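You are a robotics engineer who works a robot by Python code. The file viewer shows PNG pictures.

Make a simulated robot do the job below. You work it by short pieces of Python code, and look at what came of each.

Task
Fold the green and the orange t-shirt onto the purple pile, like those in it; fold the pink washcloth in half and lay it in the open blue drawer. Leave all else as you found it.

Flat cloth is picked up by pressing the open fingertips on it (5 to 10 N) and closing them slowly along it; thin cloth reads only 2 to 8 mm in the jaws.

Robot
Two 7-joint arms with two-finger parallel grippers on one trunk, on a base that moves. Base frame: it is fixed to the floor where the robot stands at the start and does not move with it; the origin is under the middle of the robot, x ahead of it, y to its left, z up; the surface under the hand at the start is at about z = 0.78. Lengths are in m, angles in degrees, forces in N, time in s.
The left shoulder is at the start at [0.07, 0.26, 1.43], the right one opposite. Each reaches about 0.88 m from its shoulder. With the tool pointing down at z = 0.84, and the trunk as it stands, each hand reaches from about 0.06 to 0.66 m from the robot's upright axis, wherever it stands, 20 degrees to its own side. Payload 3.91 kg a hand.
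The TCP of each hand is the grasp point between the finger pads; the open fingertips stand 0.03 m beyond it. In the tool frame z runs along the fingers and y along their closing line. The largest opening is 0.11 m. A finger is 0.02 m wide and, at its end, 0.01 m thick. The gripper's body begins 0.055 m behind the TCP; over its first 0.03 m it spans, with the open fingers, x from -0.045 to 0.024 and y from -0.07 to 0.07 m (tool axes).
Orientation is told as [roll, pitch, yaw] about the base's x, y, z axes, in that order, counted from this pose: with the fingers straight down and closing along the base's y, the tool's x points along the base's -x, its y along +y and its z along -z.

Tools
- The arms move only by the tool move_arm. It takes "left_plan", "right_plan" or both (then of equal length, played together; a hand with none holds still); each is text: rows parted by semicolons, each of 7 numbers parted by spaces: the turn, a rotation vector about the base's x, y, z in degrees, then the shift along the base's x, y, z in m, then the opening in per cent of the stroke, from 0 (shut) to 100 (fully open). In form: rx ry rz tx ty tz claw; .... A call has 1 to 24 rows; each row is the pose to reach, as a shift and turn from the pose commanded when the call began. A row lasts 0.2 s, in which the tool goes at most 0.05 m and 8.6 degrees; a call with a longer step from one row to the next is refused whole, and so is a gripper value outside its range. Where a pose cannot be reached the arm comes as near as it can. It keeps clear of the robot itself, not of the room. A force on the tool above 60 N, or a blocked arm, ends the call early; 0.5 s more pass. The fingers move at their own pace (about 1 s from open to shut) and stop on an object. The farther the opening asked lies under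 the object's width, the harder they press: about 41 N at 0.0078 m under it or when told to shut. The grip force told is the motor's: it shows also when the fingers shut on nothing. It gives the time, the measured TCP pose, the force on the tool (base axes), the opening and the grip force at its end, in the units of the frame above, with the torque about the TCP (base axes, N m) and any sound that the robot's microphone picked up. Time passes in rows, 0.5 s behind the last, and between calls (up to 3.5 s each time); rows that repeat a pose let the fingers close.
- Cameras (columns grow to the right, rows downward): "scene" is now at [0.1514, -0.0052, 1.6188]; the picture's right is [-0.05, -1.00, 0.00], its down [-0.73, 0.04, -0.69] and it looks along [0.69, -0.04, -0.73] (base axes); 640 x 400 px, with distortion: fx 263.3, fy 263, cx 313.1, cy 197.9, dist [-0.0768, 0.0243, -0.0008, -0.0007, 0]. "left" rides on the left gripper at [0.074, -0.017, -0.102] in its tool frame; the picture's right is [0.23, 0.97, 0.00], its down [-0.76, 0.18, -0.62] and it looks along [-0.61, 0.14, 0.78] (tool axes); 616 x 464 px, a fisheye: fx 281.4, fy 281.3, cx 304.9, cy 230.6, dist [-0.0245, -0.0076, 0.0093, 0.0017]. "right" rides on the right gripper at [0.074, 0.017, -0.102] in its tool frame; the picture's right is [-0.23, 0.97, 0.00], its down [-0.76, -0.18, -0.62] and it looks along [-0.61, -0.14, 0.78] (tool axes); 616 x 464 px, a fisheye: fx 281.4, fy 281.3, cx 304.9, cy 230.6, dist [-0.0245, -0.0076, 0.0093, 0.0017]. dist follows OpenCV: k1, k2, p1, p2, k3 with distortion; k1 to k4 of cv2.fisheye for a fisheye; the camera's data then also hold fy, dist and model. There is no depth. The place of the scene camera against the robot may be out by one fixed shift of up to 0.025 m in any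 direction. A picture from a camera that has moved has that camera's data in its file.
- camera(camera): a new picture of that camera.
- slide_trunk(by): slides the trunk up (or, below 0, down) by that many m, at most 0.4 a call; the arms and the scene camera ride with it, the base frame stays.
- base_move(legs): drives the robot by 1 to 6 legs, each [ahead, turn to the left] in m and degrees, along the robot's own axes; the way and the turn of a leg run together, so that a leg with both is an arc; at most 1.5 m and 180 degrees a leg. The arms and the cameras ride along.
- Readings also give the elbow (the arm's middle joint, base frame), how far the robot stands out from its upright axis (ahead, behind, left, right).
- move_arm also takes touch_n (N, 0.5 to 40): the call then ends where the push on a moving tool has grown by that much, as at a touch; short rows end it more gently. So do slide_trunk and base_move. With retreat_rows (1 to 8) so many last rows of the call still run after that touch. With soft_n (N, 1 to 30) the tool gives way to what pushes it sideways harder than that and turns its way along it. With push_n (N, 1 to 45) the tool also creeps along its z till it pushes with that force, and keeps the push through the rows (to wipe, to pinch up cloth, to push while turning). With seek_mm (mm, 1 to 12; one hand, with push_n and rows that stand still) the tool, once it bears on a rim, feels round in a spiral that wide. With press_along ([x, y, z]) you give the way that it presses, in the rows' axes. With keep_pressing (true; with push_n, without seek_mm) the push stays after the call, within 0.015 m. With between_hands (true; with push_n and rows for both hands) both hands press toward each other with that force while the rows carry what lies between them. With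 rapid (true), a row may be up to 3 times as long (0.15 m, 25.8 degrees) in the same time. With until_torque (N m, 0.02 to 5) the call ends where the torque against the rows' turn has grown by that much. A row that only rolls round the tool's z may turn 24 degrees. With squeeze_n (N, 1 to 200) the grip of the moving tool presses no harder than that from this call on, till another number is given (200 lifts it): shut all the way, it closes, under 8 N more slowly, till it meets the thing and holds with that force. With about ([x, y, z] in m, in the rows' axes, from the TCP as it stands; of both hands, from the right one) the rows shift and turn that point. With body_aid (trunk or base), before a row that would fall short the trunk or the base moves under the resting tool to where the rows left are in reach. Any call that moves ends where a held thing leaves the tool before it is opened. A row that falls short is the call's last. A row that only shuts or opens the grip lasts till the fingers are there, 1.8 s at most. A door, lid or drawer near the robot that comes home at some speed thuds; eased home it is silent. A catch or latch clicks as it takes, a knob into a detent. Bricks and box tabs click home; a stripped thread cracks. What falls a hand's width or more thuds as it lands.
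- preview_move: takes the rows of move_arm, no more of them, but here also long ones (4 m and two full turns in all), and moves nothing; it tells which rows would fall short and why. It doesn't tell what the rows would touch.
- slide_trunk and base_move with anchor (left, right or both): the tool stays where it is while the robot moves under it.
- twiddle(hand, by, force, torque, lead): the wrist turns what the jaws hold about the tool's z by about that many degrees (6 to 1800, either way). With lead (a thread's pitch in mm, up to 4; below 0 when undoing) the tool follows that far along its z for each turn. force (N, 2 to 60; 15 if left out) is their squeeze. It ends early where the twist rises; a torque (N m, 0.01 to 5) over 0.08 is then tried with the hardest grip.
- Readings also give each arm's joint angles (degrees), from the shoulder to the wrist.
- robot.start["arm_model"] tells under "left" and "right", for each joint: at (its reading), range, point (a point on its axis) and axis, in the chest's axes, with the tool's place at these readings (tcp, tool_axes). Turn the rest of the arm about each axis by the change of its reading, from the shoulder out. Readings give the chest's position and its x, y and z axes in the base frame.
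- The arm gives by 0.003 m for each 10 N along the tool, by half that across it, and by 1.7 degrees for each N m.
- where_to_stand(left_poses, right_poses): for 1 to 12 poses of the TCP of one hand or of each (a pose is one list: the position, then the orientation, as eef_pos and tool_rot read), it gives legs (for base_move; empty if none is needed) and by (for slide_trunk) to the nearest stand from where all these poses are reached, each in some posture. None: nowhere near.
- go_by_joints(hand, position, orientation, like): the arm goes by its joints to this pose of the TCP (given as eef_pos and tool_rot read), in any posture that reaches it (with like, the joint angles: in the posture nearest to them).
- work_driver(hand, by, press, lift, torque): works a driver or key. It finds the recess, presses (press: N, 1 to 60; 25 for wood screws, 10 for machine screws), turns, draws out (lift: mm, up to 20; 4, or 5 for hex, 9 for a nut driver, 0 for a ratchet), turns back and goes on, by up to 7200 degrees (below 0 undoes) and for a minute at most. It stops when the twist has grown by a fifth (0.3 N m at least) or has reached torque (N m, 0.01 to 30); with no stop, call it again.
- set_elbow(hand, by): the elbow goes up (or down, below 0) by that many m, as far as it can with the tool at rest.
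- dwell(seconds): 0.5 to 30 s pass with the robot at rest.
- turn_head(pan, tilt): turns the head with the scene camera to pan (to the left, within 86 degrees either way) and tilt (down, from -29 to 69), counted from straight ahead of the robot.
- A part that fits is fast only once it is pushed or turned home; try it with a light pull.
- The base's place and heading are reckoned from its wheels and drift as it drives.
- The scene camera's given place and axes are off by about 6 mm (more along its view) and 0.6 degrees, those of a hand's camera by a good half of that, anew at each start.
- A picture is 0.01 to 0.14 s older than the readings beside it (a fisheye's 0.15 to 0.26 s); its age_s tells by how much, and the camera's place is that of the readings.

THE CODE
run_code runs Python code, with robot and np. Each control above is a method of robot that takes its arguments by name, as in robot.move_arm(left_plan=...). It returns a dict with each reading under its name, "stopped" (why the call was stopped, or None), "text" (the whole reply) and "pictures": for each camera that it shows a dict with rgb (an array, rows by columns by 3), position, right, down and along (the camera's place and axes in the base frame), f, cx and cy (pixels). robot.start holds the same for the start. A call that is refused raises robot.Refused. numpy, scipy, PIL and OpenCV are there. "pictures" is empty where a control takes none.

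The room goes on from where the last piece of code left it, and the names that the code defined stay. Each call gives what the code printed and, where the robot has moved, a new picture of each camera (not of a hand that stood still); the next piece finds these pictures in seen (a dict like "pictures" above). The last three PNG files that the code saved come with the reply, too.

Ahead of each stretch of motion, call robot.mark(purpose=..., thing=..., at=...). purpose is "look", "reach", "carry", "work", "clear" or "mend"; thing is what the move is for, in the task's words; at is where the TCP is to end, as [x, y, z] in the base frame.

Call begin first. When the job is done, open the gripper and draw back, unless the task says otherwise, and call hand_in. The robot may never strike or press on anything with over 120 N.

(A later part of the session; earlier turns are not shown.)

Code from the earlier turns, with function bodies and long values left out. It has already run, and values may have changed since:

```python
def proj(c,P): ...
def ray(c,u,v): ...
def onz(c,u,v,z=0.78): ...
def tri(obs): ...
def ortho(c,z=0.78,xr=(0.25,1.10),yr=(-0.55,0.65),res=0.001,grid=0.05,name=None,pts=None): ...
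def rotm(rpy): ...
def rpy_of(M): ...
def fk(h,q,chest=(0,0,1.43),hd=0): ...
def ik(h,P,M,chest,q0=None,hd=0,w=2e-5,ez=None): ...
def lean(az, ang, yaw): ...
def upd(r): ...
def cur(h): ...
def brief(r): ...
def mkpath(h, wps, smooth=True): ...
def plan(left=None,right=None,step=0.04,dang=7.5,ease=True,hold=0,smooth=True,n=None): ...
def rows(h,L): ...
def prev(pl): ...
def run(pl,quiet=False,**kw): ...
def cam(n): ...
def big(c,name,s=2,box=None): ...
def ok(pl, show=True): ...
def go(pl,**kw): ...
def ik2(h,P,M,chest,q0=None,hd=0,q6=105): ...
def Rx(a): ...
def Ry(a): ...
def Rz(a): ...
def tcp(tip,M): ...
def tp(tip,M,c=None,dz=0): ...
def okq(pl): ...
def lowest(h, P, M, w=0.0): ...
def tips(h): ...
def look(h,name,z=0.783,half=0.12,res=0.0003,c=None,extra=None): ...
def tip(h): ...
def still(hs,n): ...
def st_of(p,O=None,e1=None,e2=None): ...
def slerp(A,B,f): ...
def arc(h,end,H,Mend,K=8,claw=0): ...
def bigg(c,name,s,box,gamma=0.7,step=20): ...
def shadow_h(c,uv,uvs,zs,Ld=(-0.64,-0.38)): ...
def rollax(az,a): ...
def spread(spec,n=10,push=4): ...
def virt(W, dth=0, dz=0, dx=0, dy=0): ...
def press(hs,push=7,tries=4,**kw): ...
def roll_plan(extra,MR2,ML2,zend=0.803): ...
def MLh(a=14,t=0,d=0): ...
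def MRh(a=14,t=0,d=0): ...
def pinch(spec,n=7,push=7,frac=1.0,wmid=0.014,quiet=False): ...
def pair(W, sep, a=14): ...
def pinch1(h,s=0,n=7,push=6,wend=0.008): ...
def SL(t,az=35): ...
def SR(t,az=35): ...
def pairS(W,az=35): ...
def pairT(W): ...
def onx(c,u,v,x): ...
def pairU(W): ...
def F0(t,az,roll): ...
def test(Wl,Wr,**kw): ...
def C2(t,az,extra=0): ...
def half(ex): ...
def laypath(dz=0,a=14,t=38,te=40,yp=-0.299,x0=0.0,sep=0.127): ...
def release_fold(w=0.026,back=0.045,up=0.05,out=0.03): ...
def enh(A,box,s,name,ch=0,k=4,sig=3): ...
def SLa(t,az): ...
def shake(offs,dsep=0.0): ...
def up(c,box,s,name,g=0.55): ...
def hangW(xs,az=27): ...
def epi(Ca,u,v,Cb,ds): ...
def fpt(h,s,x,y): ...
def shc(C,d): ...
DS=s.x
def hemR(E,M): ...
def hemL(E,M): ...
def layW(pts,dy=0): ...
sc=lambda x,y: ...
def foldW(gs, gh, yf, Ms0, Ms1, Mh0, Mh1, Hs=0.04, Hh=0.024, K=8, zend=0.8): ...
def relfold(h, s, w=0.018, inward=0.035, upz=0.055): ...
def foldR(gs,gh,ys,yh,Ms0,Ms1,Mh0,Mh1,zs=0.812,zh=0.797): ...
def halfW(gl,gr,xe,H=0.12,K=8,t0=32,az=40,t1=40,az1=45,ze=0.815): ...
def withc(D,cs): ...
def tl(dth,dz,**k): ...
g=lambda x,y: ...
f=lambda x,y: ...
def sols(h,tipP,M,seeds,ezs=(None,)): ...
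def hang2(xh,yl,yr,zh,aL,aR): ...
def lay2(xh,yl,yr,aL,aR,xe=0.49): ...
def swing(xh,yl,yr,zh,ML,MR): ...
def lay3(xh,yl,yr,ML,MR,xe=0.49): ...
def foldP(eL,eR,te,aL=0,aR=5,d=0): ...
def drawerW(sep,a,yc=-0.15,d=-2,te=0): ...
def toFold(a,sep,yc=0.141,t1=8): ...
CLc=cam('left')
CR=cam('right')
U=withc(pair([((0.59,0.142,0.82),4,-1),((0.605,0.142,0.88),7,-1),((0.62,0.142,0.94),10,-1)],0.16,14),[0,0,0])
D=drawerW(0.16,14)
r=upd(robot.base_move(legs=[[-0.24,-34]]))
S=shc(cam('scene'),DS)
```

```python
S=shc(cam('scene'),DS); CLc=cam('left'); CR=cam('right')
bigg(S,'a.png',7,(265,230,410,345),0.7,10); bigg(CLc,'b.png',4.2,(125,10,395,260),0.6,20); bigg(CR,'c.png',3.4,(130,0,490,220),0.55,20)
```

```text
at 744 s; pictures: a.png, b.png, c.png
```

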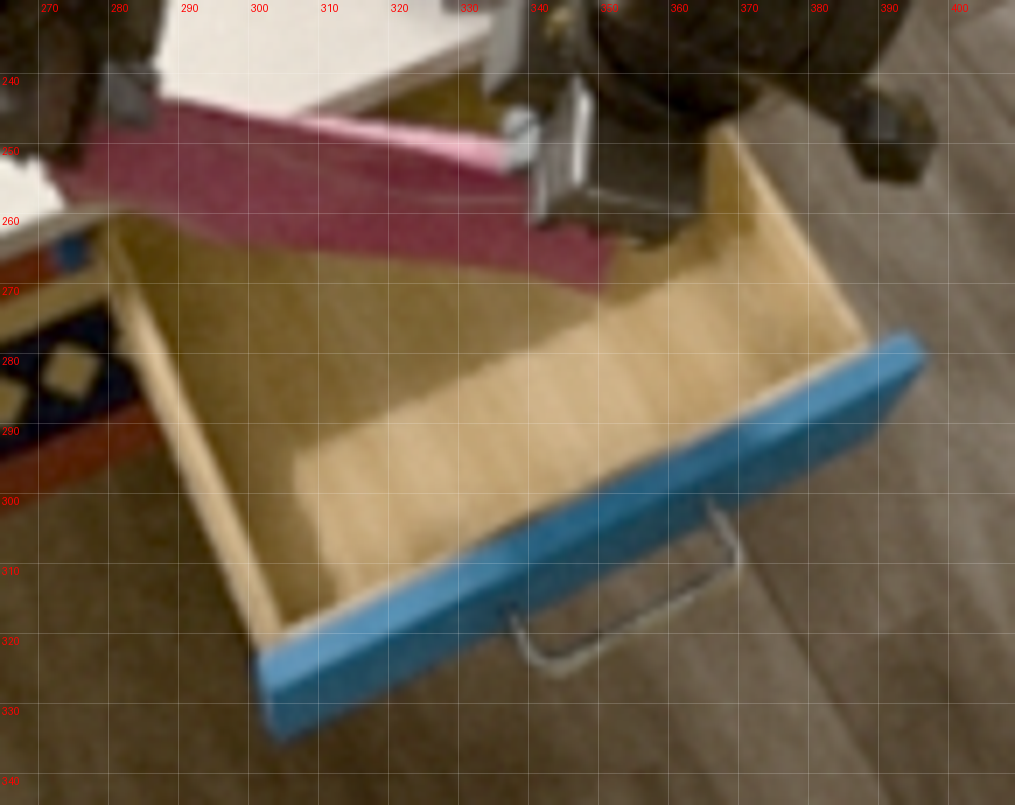

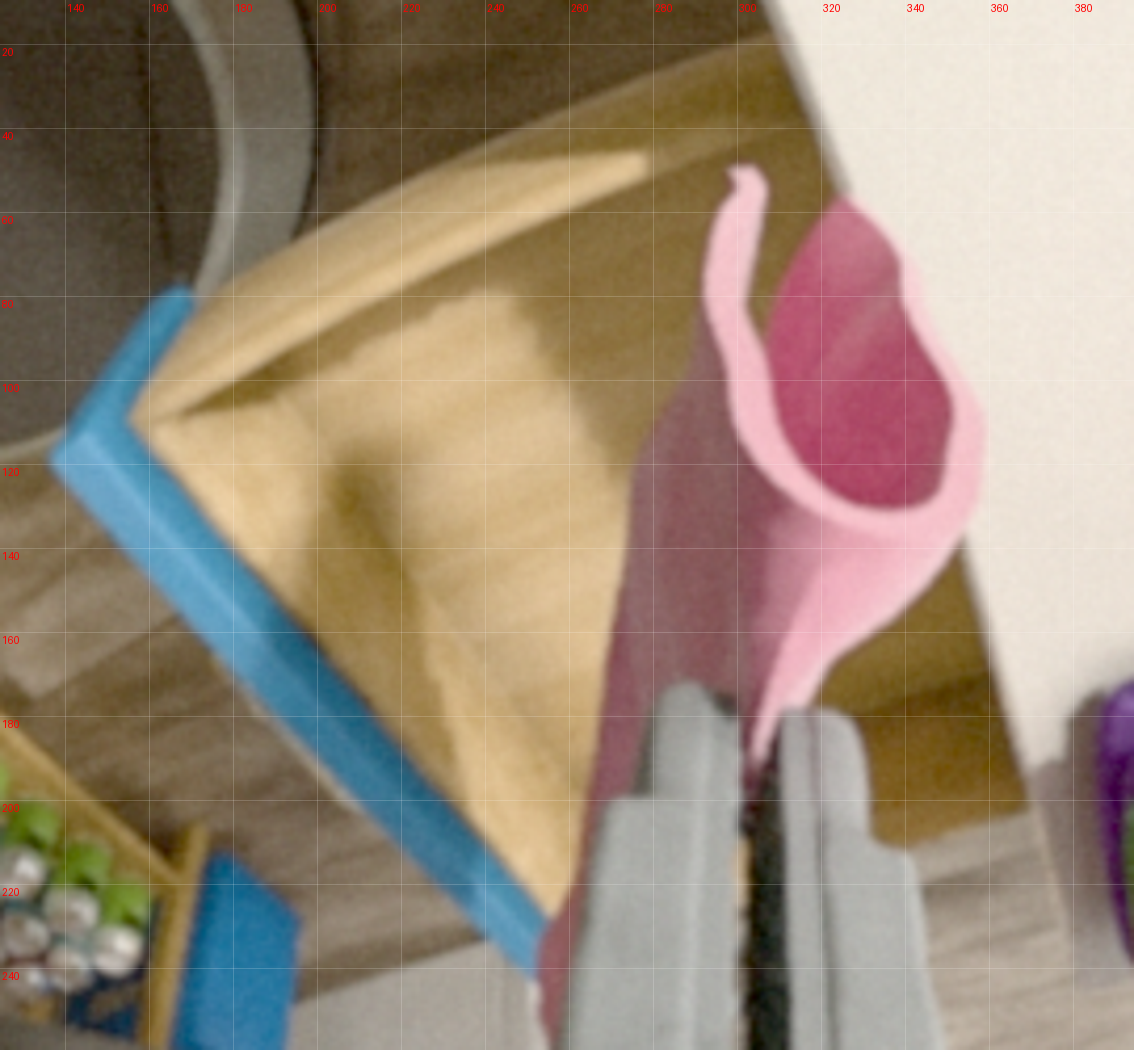

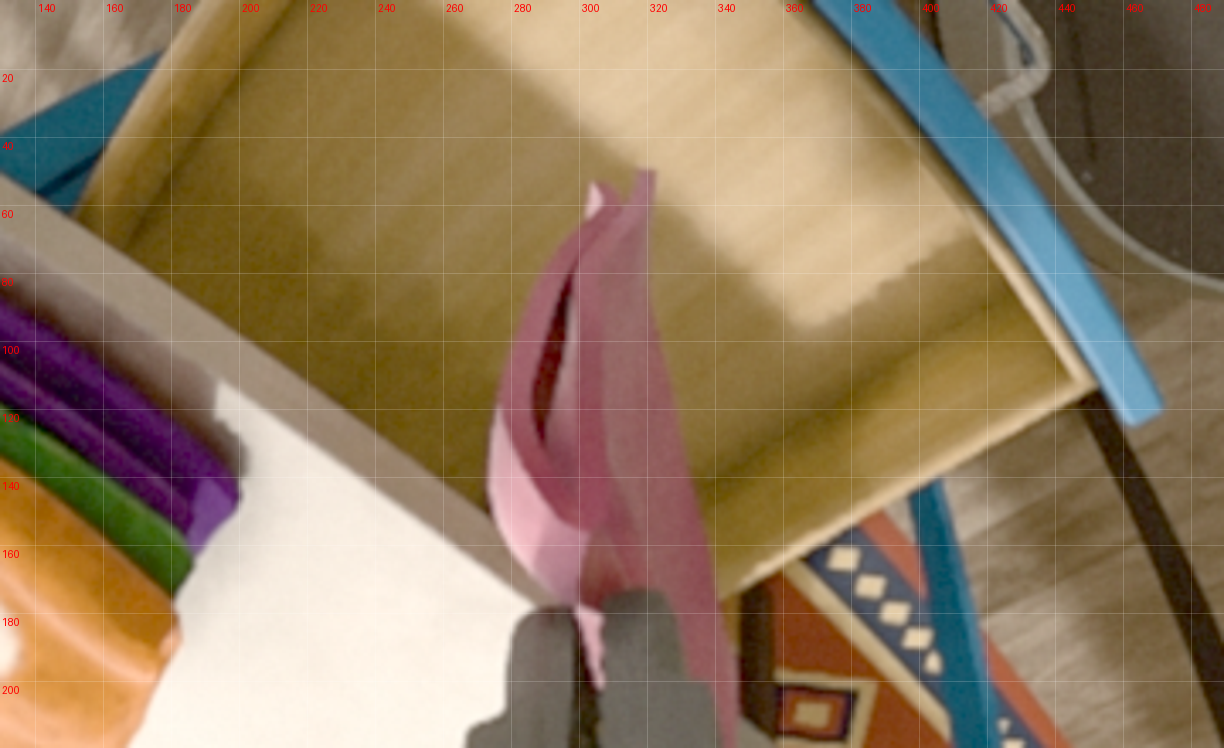

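```python
print('front top outer L',tri([(S,301.5,327.5),(CLc,137,118),(CR,472,119)]))
print('front top inner L',tri([(S,300.5,323),(CLc,146,111),(CR,461,125)]))
print('wall top inner corner L',tri([(S,304.5,319.5),(CLc,163,110),(CR,446,111)]))
print('front bottom L',tri([(S,304,336),(CLc,166,77)]))
for z in(0.72,0.73,0.74,0.75):
    print(z,'frontR',onz(S,397,280,z),onz(S,394,277,z),'wallR',onz(S,386,279,z),onz(S,368,250,z),'wallL',onz(S,304.5,319.5,z),onz(S,283,268,z),'Rcam wallR',onz(CR,163,57,z),onz(CR,196,2,z),'wallL',onz(CR,446,111,z),onz(CR,360,160,z))
print('table edge',onz(CR,194,112,0.78),onz(CR,280,172,0.78),onz(CLc,312,8,0.78),onz(CLc,370,190,0.78))
for z in(0.63,0.64,0.65,0.66):
    print(z,'floor/left wall',onz(CR,425,87,z),onz(CR,340,142,z),'floor/right wall',onz(CR,170,68,z),onz(CR,213,4,z),'| Lcam floor/right',onz(CLc,357,172,z),'shadow corner',onz(S,306.5,295,z),onz(CLc,245,79,z),onz(CR,366,95,z))
```

```text
front top outer L (array([0.198, 0.005, 0.747]), [array([2. , 0.2]), array([-0.1, -2.6]), array([0.2, 2.9])])
front top inner L (array([0.214, 0.004, 0.746]), [array([ 1.1, -0.2]), array([ 0. , -1.8]), array([0.8, 1.3])])
wall top inner corner L (array([ 0.221, -0.013,  0.727]), [array([ 1.2, -0.3]), array([-0.2, -1.9]), array([0.8, 1.2])])
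front bottom L (array([0.198, 0.005, 0.621]), [array([ 0.7, -0.6]), array([-1.2, -1.2])])
0.72 frontR [ 0.187 -0.349  0.72 ] [ 0.2   -0.347  0.72 ] wallR [ 0.208 -0.318  0.72 ] [ 0.33  -0.327  0.72 ] wallL [ 0.224 -0.01   0.72 ] [ 0.414 -0.022  0.72 ] Rcam wallR [ 0.42  -0.329  0.72 ] [ 0.329 -0.327  0.72 ] wallL [ 0.222 -0.011  0.72 ] [ 0.368 -0.018  0.72 ]
0.73 frontR [ 0.185 -0.345  0.73 ] [ 0.199 -0.342  0.73 ] wallR [ 0.206 -0.314  0.73 ] [ 0.326 -0.323  0.73 ] wallL [ 0.222 -0.009  0.73 ] [ 0.409 -0.021  0.73 ] Rcam wallR [ 0.413 -0.326  0.73 ] [ 0.325 -0.324  0.73 ] wallL [ 0.221 -0.017  0.73 ] [ 0.362 -0.025  0.73 ]
0.74 frontR [ 0.183 -0.34   0.74 ] [ 0.197 -0.338  0.74 ] wallR [ 0.204 -0.309  0.74 ] [ 0.323 -0.318  0.74 ] wallL [ 0.22  -0.009  0.74 ] [ 0.405 -0.02   0.74 ] Rcam wallR [ 0.406 -0.322  0.74 ] [ 0.321 -0.321  0.74 ] wallL [ 0.221 -0.024  0.74 ] [ 0.357 -0.031  0.74 ]
0.75 frontR [ 0.182 -0.335  0.75 ] [ 0.195 -0.333  0.75 ] wallR [ 0.202 -0.305  0.75 ] [ 0.32  -0.314  0.75 ] wallL [ 0.217 -0.008  0.75 ] [ 0.401 -0.019  0.75 ] Rcam wallR [ 0.399 -0.319  0.75 ] [ 0.317 -0.318  0.75 ] wallL [ 0.22  -0.031  0.75 ] [ 0.352 -0.037  0.75 ]
table edge [ 0.421 -0.243  0.78 ] [ 0.425 -0.109  0.78 ] [0.432 0.021 0.78 ] [ 0.418 -0.241  0.78 ]
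0.63 floor/left wall [ 0.232 -0.01   0.63 ] [ 0.413 -0.016  0.63 ] floor/right wall [ 0.492 -0.336  0.63 ] [ 0.353 -0.33   0.63 ] | Lcam floor/right [ 0.407 -0.349  0.63 ] shadow corner [ 0.316 -0.063  0.63 ] [ 0.306 -0.07   0.63 ] [ 0.316 -0.057  0.63 ]
0.64 floor/left wall [ 0.231 -0.015  0.64 ] [ 0.408 -0.021  0.64 ] floor/right wall [ 0.485 -0.333  0.64 ] [ 0.349 -0.328  0.64 ] | Lcam floor/right [ 0.408 -0.339  0.64 ] shadow corner [ 0.313 -0.062  0.64 ] [ 0.309 -0.066  0.64 ] [ 0.313 -0.061  0.64 ]
0.65 floor/left wall [ 0.23 -0.02  0.65] [ 0.403 -0.026  0.65 ] floor/right wall [ 0.478 -0.33   0.65 ] [ 0.346 -0.325  0.65 ] | Lcam floor/right [ 0.408 -0.329  0.65 ] shadow corner [ 0.31 -0.06  0.65] [ 0.311 -0.063  0.65 ] [ 0.311 -0.065  0.65 ]
0.66 floor/left wall [ 0.23  -0.025  0.66 ] [ 0.398 -0.031  0.66 ] floor/right wall [ 0.471 -0.328  0.66 ] [ 0.342 -0.323  0.66 ] | Lcam floor/right [ 0.408 -0.319  0.66 ] shadow corner [ 0.307 -0.059  0.66 ] [ 0.314 -0.06   0.66 ] [ 0.308 -0.069  0.66 ]
at 744 s; pictures: none, as the robot has not moved
```

```python
dd=-2.8; SEP=0.156
def yc(x): return -0.1705-(x-0.33)*0.049
def DW(L): return withc(pair([((x,yc(x),z),t,dd) for x,z,t in L],SEP,14),[0]*len(L))
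A=DW([(0.355,0.935,25)])
LAY=[(0.378,0.79,33),(0.382,0.768,33),(0.350,0.727,21),(0.315,0.690,8),(0.288,0.664,-3)]
B=DW(LAY)
print(okq(plan(**A)))
for dz in(0.10,0.08,0.12):
    print(dz,okq(plan(left=A['left']+virt(B['left'],dz=dz),right=A['right']+virt(B['right'],dz=dz),step=0.02)))
Hd=Rz(-dd)
for h in('left','right'):
    for p,M,c in A[h]+B[h]:
        body=np.array([p+M@np.array([x,y,z]) for x in(-0.045,0.024) for y in(-0.07,0.07) for z in(-0.055,-0.085)])
        loc=(body-[0.33,-0.1705,0])@Hd.T+[0.33,0,0]
        cm=p+M@np.array([0.074,0.017 if h=='right' else -0.017,-0.102])
        i=loc[:,0].argmax(); j=loc[:,2].argmin(); k=loc[:,0].argmin()
        print(h,'far',loc[i],'low',loc[j],'near',loc[k],'cam',cm)
print('pile near edge',onz(CR,200,145,0.79),onz(CR,187,160,0.83),onz(CR,182,182,0.86),onz(CR,140,150,0.86), tri([(CR,181,190),(CLc,399,222)]))
```

```text
OK
0.1 OK
0.08 OK
0.12 OK
left far [0.386 0.122 1.034] low [0.259 0.122 0.975] near [0.24  0.062 1.016] cam [0.302 0.013 1.028]
left far [0.395 0.122 0.892] low [0.278 0.122 0.816] near [0.253 0.062 0.855] cam [0.313 0.012 0.873]
left far [0.399 0.122 0.87 ] low [0.282 0.122 0.794] near [0.257 0.062 0.833] cam [0.317 0.012 0.851]
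left far [0.388 0.122 0.824] low [0.257 0.122 0.773] near [0.241 0.062 0.816] cam [0.304 0.013 0.824]
left far [0.374 0.122 0.776] low [0.235 0.122 0.756] near [0.229 0.062 0.802] cam [0.292 0.013 0.797]
left far [0.364 0.062 0.783] low [0.362 0.122 0.737] near [0.222 0.122 0.744] cam [0.286 0.014 0.775]
right far [ 0.386 -0.122  1.034] low [ 0.259 -0.122  0.975] near [ 0.24  -0.062  1.016] cam [ 0.284 -0.35   1.028]
right far [ 0.395 -0.122  0.892] low [ 0.278 -0.122  0.816] near [ 0.253 -0.062  0.855] cam [ 0.295 -0.351  0.873]
right far [ 0.399 -0.122  0.87 ] low [ 0.282 -0.122  0.794] near [ 0.257 -0.062  0.833] cam [ 0.299 -0.351  0.851]
right far [ 0.388 -0.122  0.824] low [ 0.257 -0.122  0.773] near [ 0.241 -0.062  0.816] cam [ 0.286 -0.35   0.824]
right far [ 0.374 -0.122  0.776] low [ 0.235 -0.122  0.756] near [ 0.229 -0.062  0.802] cam [ 0.274 -0.35   0.797]
right far [ 0.364 -0.062  0.783] low [ 0.362 -0.122  0.737] near [ 0.222 -0.122  0.744] cam [ 0.268 -0.349  0.775]
pile near edge [ 0.452 -0.214  0.79 ] [ 0.443 -0.218  0.83 ] [ 0.442 -0.211  0.86 ] [ 0.433 -0.268  0.86 ] (array([ 0.439, -0.207,  0.87 ]), [array([ 1.5, -1.1]), array([1.2, 1. ])])
at 744 s; pictures: scene
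```

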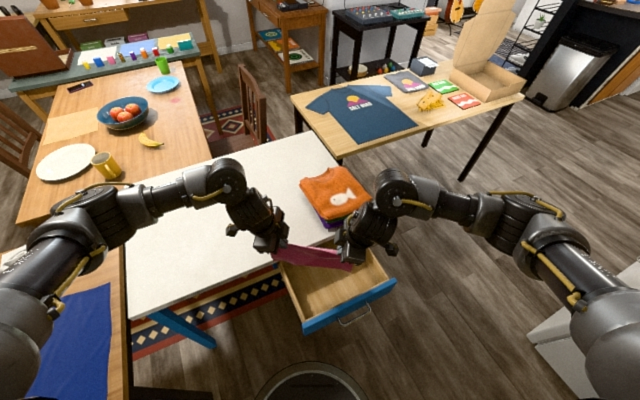

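```python
robot.mark(purpose='carry',thing='folded pink washcloth into the blue drawer',at=list(B['right'][-1][0]))
r=go(plan(**A,step=0.02,dang=5),quiet=True); print(r['stopped'])
if not r['stopped']:
    r=upd(robot.slide_trunk(by=-0.10)); brief(r)
S=shc(cam('scene'),DS); big(S,'a.png',5,(250,170,450,340)); print(tip('left'),tip('right'))
```

```text
None
t 747.9 stopped: None
  left [0.3454, -0.086, 0.8631] [25.9, -12.7, -98.9] F [-0.1, 0.0, -0.7] w 0.0036 gf 40.9 q [68.7, 3.8, -102.2, 96.1, -76.6, -51.1, 113.1] el [0.402, 0.153, 1.155]
  right [0.3374, -0.2562, 0.8622] [-25.8, -12.6, 93.4] F [-0.1, 0.5, -0.4] w 0.0023 gf 40.7 q [60.4, 32.8, -82.7, 91.0, -49.8, -21.0, 13.7] el [0.024, -0.432, 1.137]
  chest [-0.09, 0.1263, 1.2992] base [-0.088, 0.1285, -28.0]
[ 0.357 -0.094  0.837] [ 0.35  -0.25   0.836]
at 748 s; pictures: scene, right, left, a.png
```

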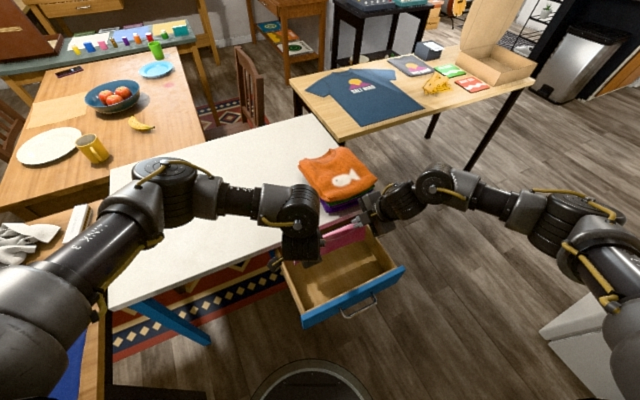

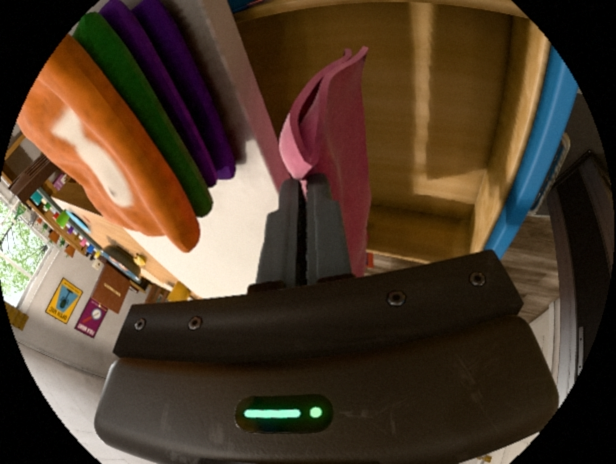

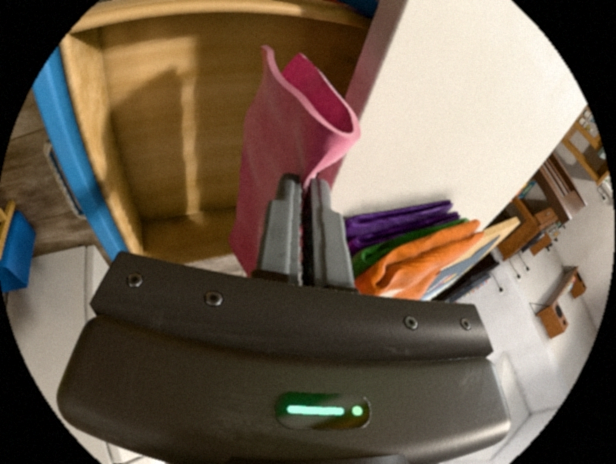

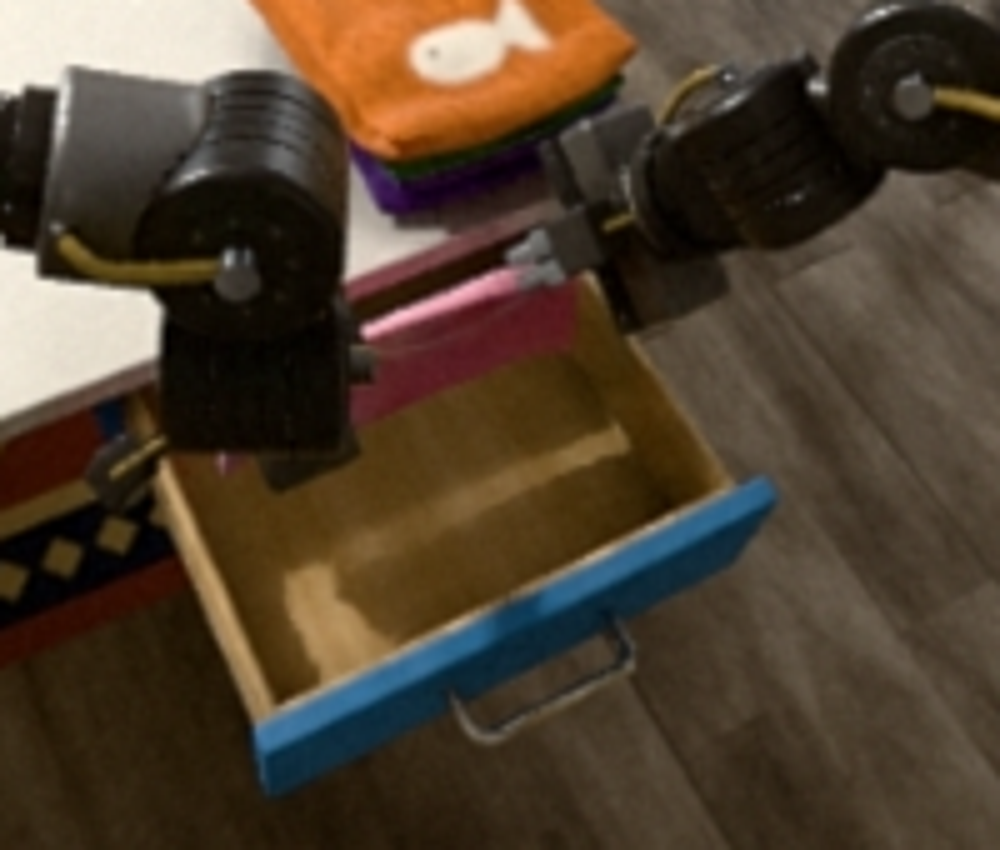

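```python
CLc=cam('left'); CR=cam('right'); S=shc(cam('scene'),DS)
print('L',tri([(S,294.4,264),(CLc,263,46)]),'R',tri([(S,364.6,239),(CR,365,48)]))
print('floor corner FL',tri([(CLc,110,106),(CR,473,231)]),'FR',tri([(CLc,143,222),(CR,509,80)]))
up(CLc,(30,0,430,300),2.6,'a.png',0.6); up(CR,(220,0,616,300),2.6,'b.png',0.6)
print(okq(plan(**B,step=0.015)))
```

```text
L (array([ 0.354, -0.046,  0.747]), [array([-0.1,  0.4]), array([1.3, 1. ])]) R (array([ 0.332, -0.292,  0.73 ]), [array([-0.1, -0.2]), array([ 0.9, -0.3])])
floor corner FL (array([ 0.233, -0.088,  0.718]), [array([-4.6,  1.7]), array([-3.1, -1.3])]) FR (array([ 0.223, -0.262,  0.696]), [array([-1.5,  0.7]), array([-2.4, -0.7])])
OK
at 749 s; pictures: scene, a.png, b.png
```

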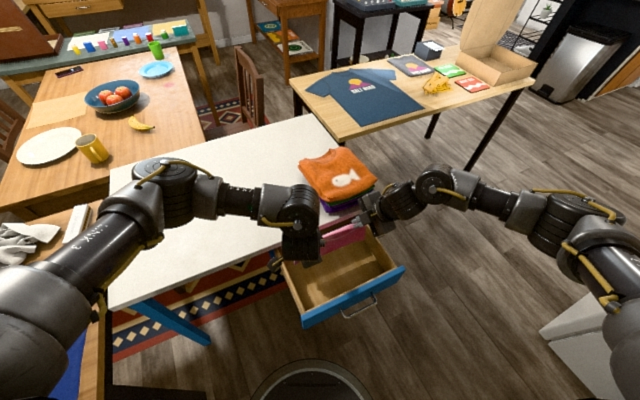

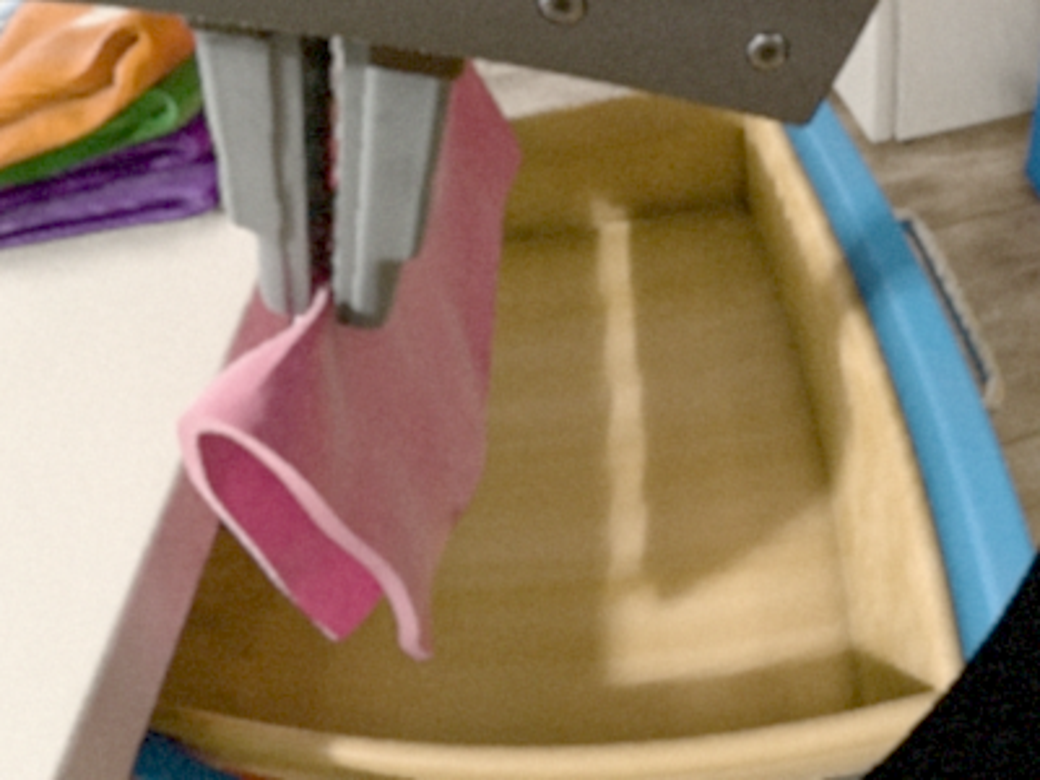

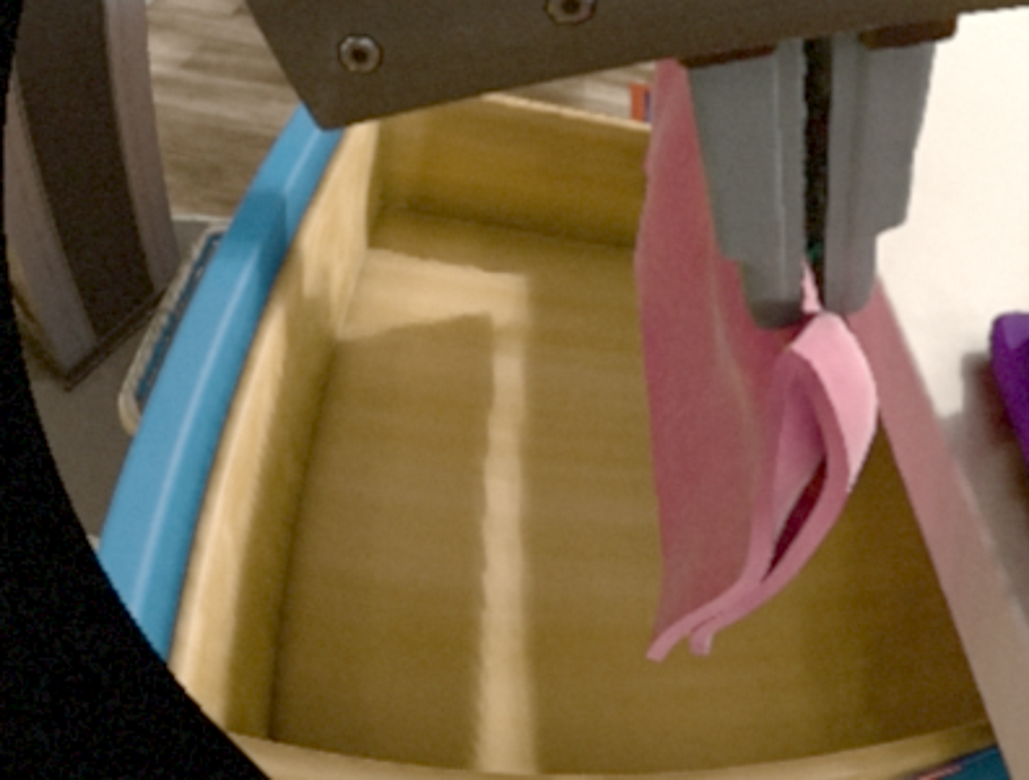

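```python
print('floor',tri([(CLc,195.4,37.7),(CR,413.3,194.6)]),tri([(CLc,195.4,37.7),(CR,413.3,194.6),(S,307.6,284)]))
print('FR floor',onz(CLc,142.3,221.2,0.644),'FL floor',onz(CR,469,220,0.644))
B1=DW([(0.30,0.81,25),(0.252,0.775,25)])
B2=DW([(0.262,0.757,24),(0.288,0.740,21),(0.317,0.716,15),(0.338,0.690,8),(0.345,0.667,4)])
print(okq(plan(**B1,step=0.02)),okq(plan(left=B1['left']+B2['left'],right=B1['right']+B2['right'],step=0.015)))
for h in('right',):
    for p,M,c in B1[h]+B2[h]:
        body=np.array([p+M@np.array([x,y,z]) for x in(-0.045,0.024) for y in(-0.07,0.07) for z in(-0.055,-0.085)])
        loc=(body-[0.33,-0.1705,0])@Hd.T+[0.33,0,0]
        cm=p+M@np.array([0.074,0.017 if h=='right' else -0.017,-0.102])
        i=loc[:,0].argmax(); j=loc[:,2].argmin(); k=loc[:,0].argmin()
        print(h,'far',loc[i],'low',loc[j],'near',loc[k],'cam',cm)
print('table edge',onz(CLc,408,2,0.78),onz(CLc,345,150,0.78),onz(CR,222,25,0.78),onz(CR,262,150,0.78))
```

```text
floor (array([ 0.312, -0.061,  0.65 ]), [array([-0.7,  0. ]), array([-0.5, -0. ])]) (array([ 0.312, -0.064,  0.652]), [array([-1. ,  2.9]), array([-0.4, -0.4]), array([-0.9,  0.4])])
FR floor [ 0.208 -0.32   0.644] FL floor [ 0.222 -0.018  0.644]
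OK OK
right far [ 0.331 -0.122  0.909] low [ 0.204 -0.122  0.85 ] near [ 0.185 -0.062  0.891] cam [ 0.229 -0.348  0.903]
right far [ 0.283 -0.122  0.874] low [ 0.156 -0.122  0.815] near [ 0.137 -0.062  0.856] cam [ 0.181 -0.345  0.868]
right far [ 0.295 -0.122  0.856] low [ 0.167 -0.122  0.799] near [ 0.148 -0.062  0.84 ] cam [ 0.193 -0.346  0.851]
right far [ 0.326 -0.122  0.837] low [ 0.195 -0.122  0.786] near [ 0.179 -0.062  0.829] cam [ 0.224 -0.347  0.837]
right far [ 0.365 -0.122  0.808] low [ 0.23  -0.122  0.772] near [ 0.218 -0.062  0.816] cam [ 0.263 -0.349  0.818]
right far [ 0.397 -0.122  0.776] low [ 0.258 -0.122  0.756] near [ 0.252 -0.062  0.802] cam [ 0.297 -0.351  0.797]
right far [ 0.409 -0.122  0.748] low [ 0.27  -0.122  0.739] near [ 0.267 -0.062  0.784] cam [ 0.312 -0.352  0.776]
table edge [0.429 0.009 0.78 ] [ 0.42 -0.12  0.78] [ 0.403 -0.339  0.78 ] [ 0.416 -0.232  0.78 ]
at 749 s; pictures: scene
```

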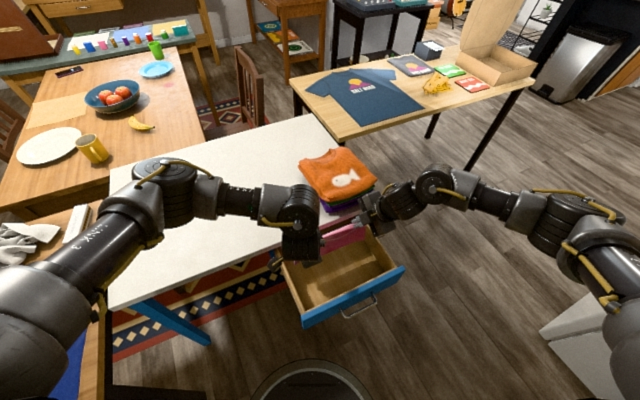

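```python
B1=DW([(0.30,0.812,25),(0.252,0.778,25)])
B2=DW([(0.262,0.760,24),(0.288,0.743,21),(0.316,0.719,15),(0.336,0.694,9),(0.342,0.672,5)])
robot.mark(purpose='carry',thing='folded pink washcloth: lay it on the drawer floor',at=list(B2['right'][-1][0]))
r=go(plan(**B1,step=0.015),quiet=True); print(r['stopped'])
if not r['stopped']:
    r=go(plan(**B2,step=0.012),touch_n=8)
CLc=cam('left'); CR=cam('right'); S=shc(cam('scene'),DS)
up(CLc,(100,30,460,300),2.8,'a.png',0.6); up(CR,(170,30,530,300),2.8,'b.png',0.6); big(S,'c.png',5,(250,190,450,340)); print(tip('left'),tip('right'))
```

```text
None
t 757.9 stopped: None
  left [0.3443, -0.0853, 0.7004] [4.8, -14.1, -94.1] F [0.3, -0.1, -0.2] w 0.0036 gf 41.2 q [62.7, 1.6, -122.5, 67.2, -35.3, -18.6, 89.3] el [0.377, 0.154, 1.11]
  right [0.3358, -0.2559, 0.7015] [-4.9, -13.6, 88.4] F [0.1, 0.1, -0.6] w 0.0023 gf 41.2 q [55.9, 8.7, -91.3, 36.9, -54.0, -0.7, -2.1] el [0.113, -0.307, 1.086]
  > left joints allow a turn about the tool's z of: [280.0, -200.0]
  > right joints allow a turn about the tool's z of: [290.0, -210.0]
  chest [-0.0892, 0.1266, 1.2988] base [-0.0881, 0.1285, -28.0]
[ 0.346 -0.093  0.671] [ 0.339 -0.249  0.672]
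at 758 s; pictures: scene, right, left, a.png, b.png, c.png
```

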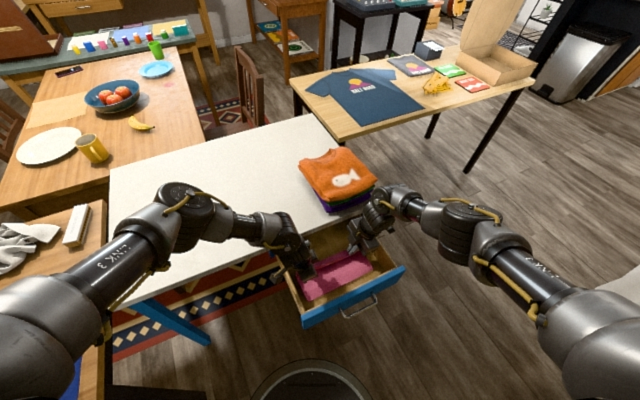

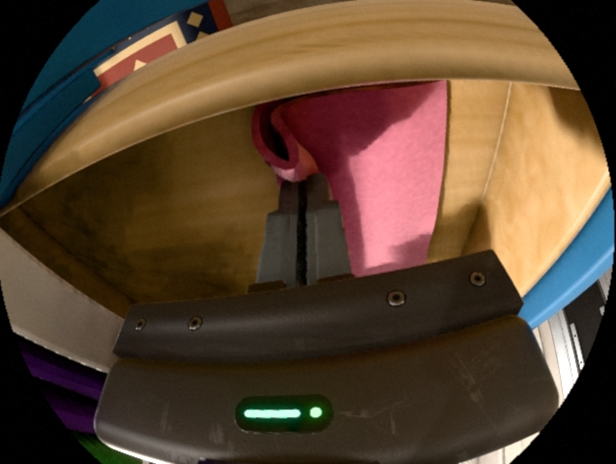

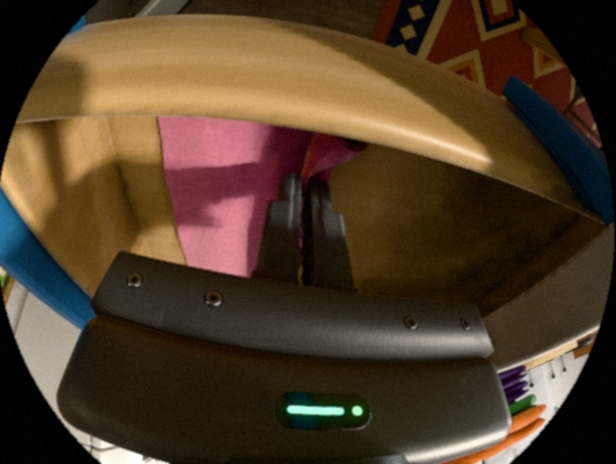

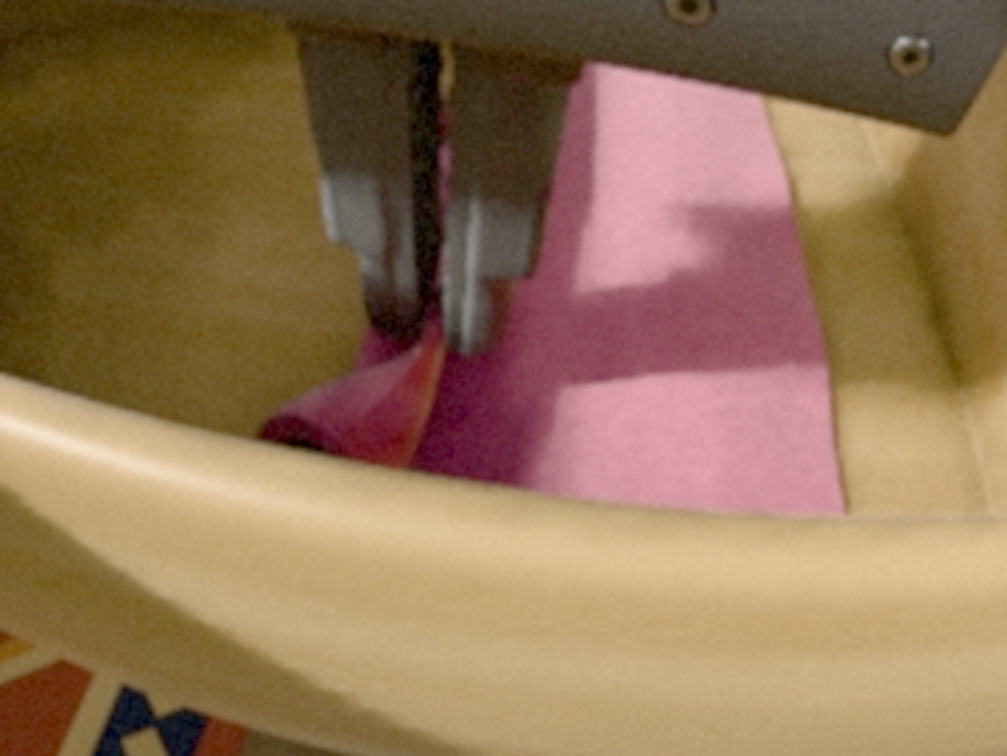

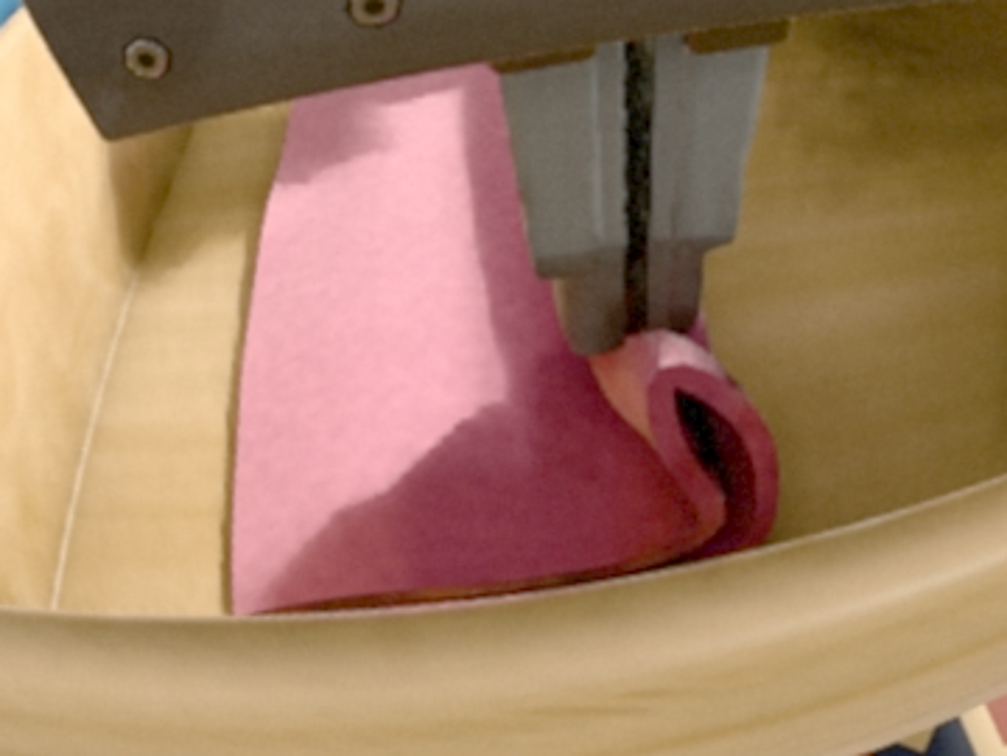

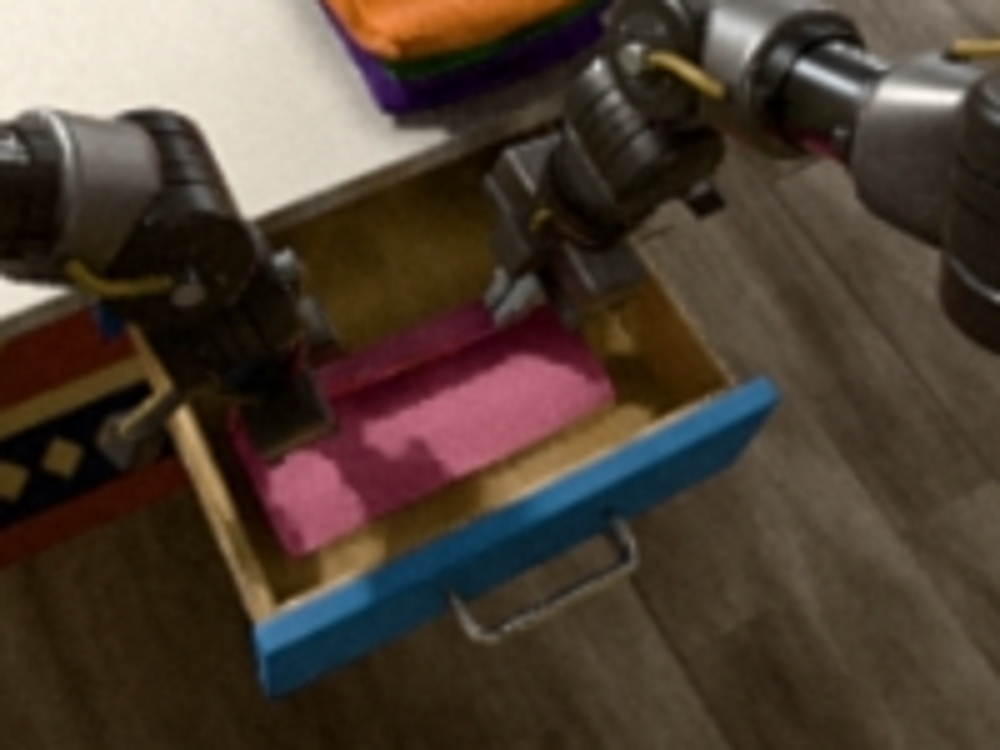

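```python
Rl=withc(pair([((x,yc(x),z),t,dd) for x,z,t in [(0.346,0.672,7),(0.352,0.671,11),(0.360,0.671,16),(0.362,0.673,17)]],SEP,14),[14,20,22,22])
pl={h:[Rl[h][0],Rl[h][0],Rl[h][1],Rl[h][1],Rl[h][2],Rl[h][3]] for h in Rl}
Up=withc(pair([((x,yc(x),z),t,dd) for x,z,t in [(0.355,0.71,17),(0.325,0.79,17),(0.29,0.87,17)]],SEP,14),[24,34,45])
print(okq({h:pl[h]+plan(**Up)[h] for h in pl}))
robot.mark(purpose='clear',thing='pink washcloth: let go and draw back',at=list(Up['right'][-1][0]))
r=go(pl,quiet=True); print(r['stopped'],r['left_ft_force'],r['right_ft_force'],r['left_grip_width'],r['right_grip_width'])
r=go(plan(**Up,step=0.03))
CLc=cam('left'); CR=cam('right'); S=shc(cam('scene'),DS)
up(CLc,(100,0,460,300),2.8,'a.png',0.6); up(CR,(170,0,530,300),2.8,'b.png',0.6); big(S,'c.png',5,(250,190,450,340))
```

```text
OK
None [0.0, 0.3, -0.3] [-0.2, -0.7, -0.5] 0.0247 0.025
t 762.2 stopped: None
  left [0.2863, -0.0829, 0.8972] [17.8, -13.3, -97.2] F [0.3, 0.2, -0.2] w 0.0507 gf 0.2 q [82.6, -3.5, -114.6, 107.1, -71.2, -36.0, 133.6] el [0.398, 0.103, 1.237]
  right [0.2778, -0.2537, 0.8983] [-17.7, -13.3, 91.3] F [0.1, -0.5, -0.5] w 0.0481 gf 0.0 q [63.4, 37.0, -80.5, 103.3, -64.5, -20.0, 28.3] el [0.009, -0.451, 1.16]
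  > left joints allow a turn about the tool's z of: [320.0, -40.0]
  > right joints allow a turn about the tool's z of: [150.0, -210.0]
  chest [-0.0897, 0.1259, 1.2985] base [-0.088, 0.1285, -28.0]
at 762 s; pictures: scene, right, left, a.png, b.png, c.png
```

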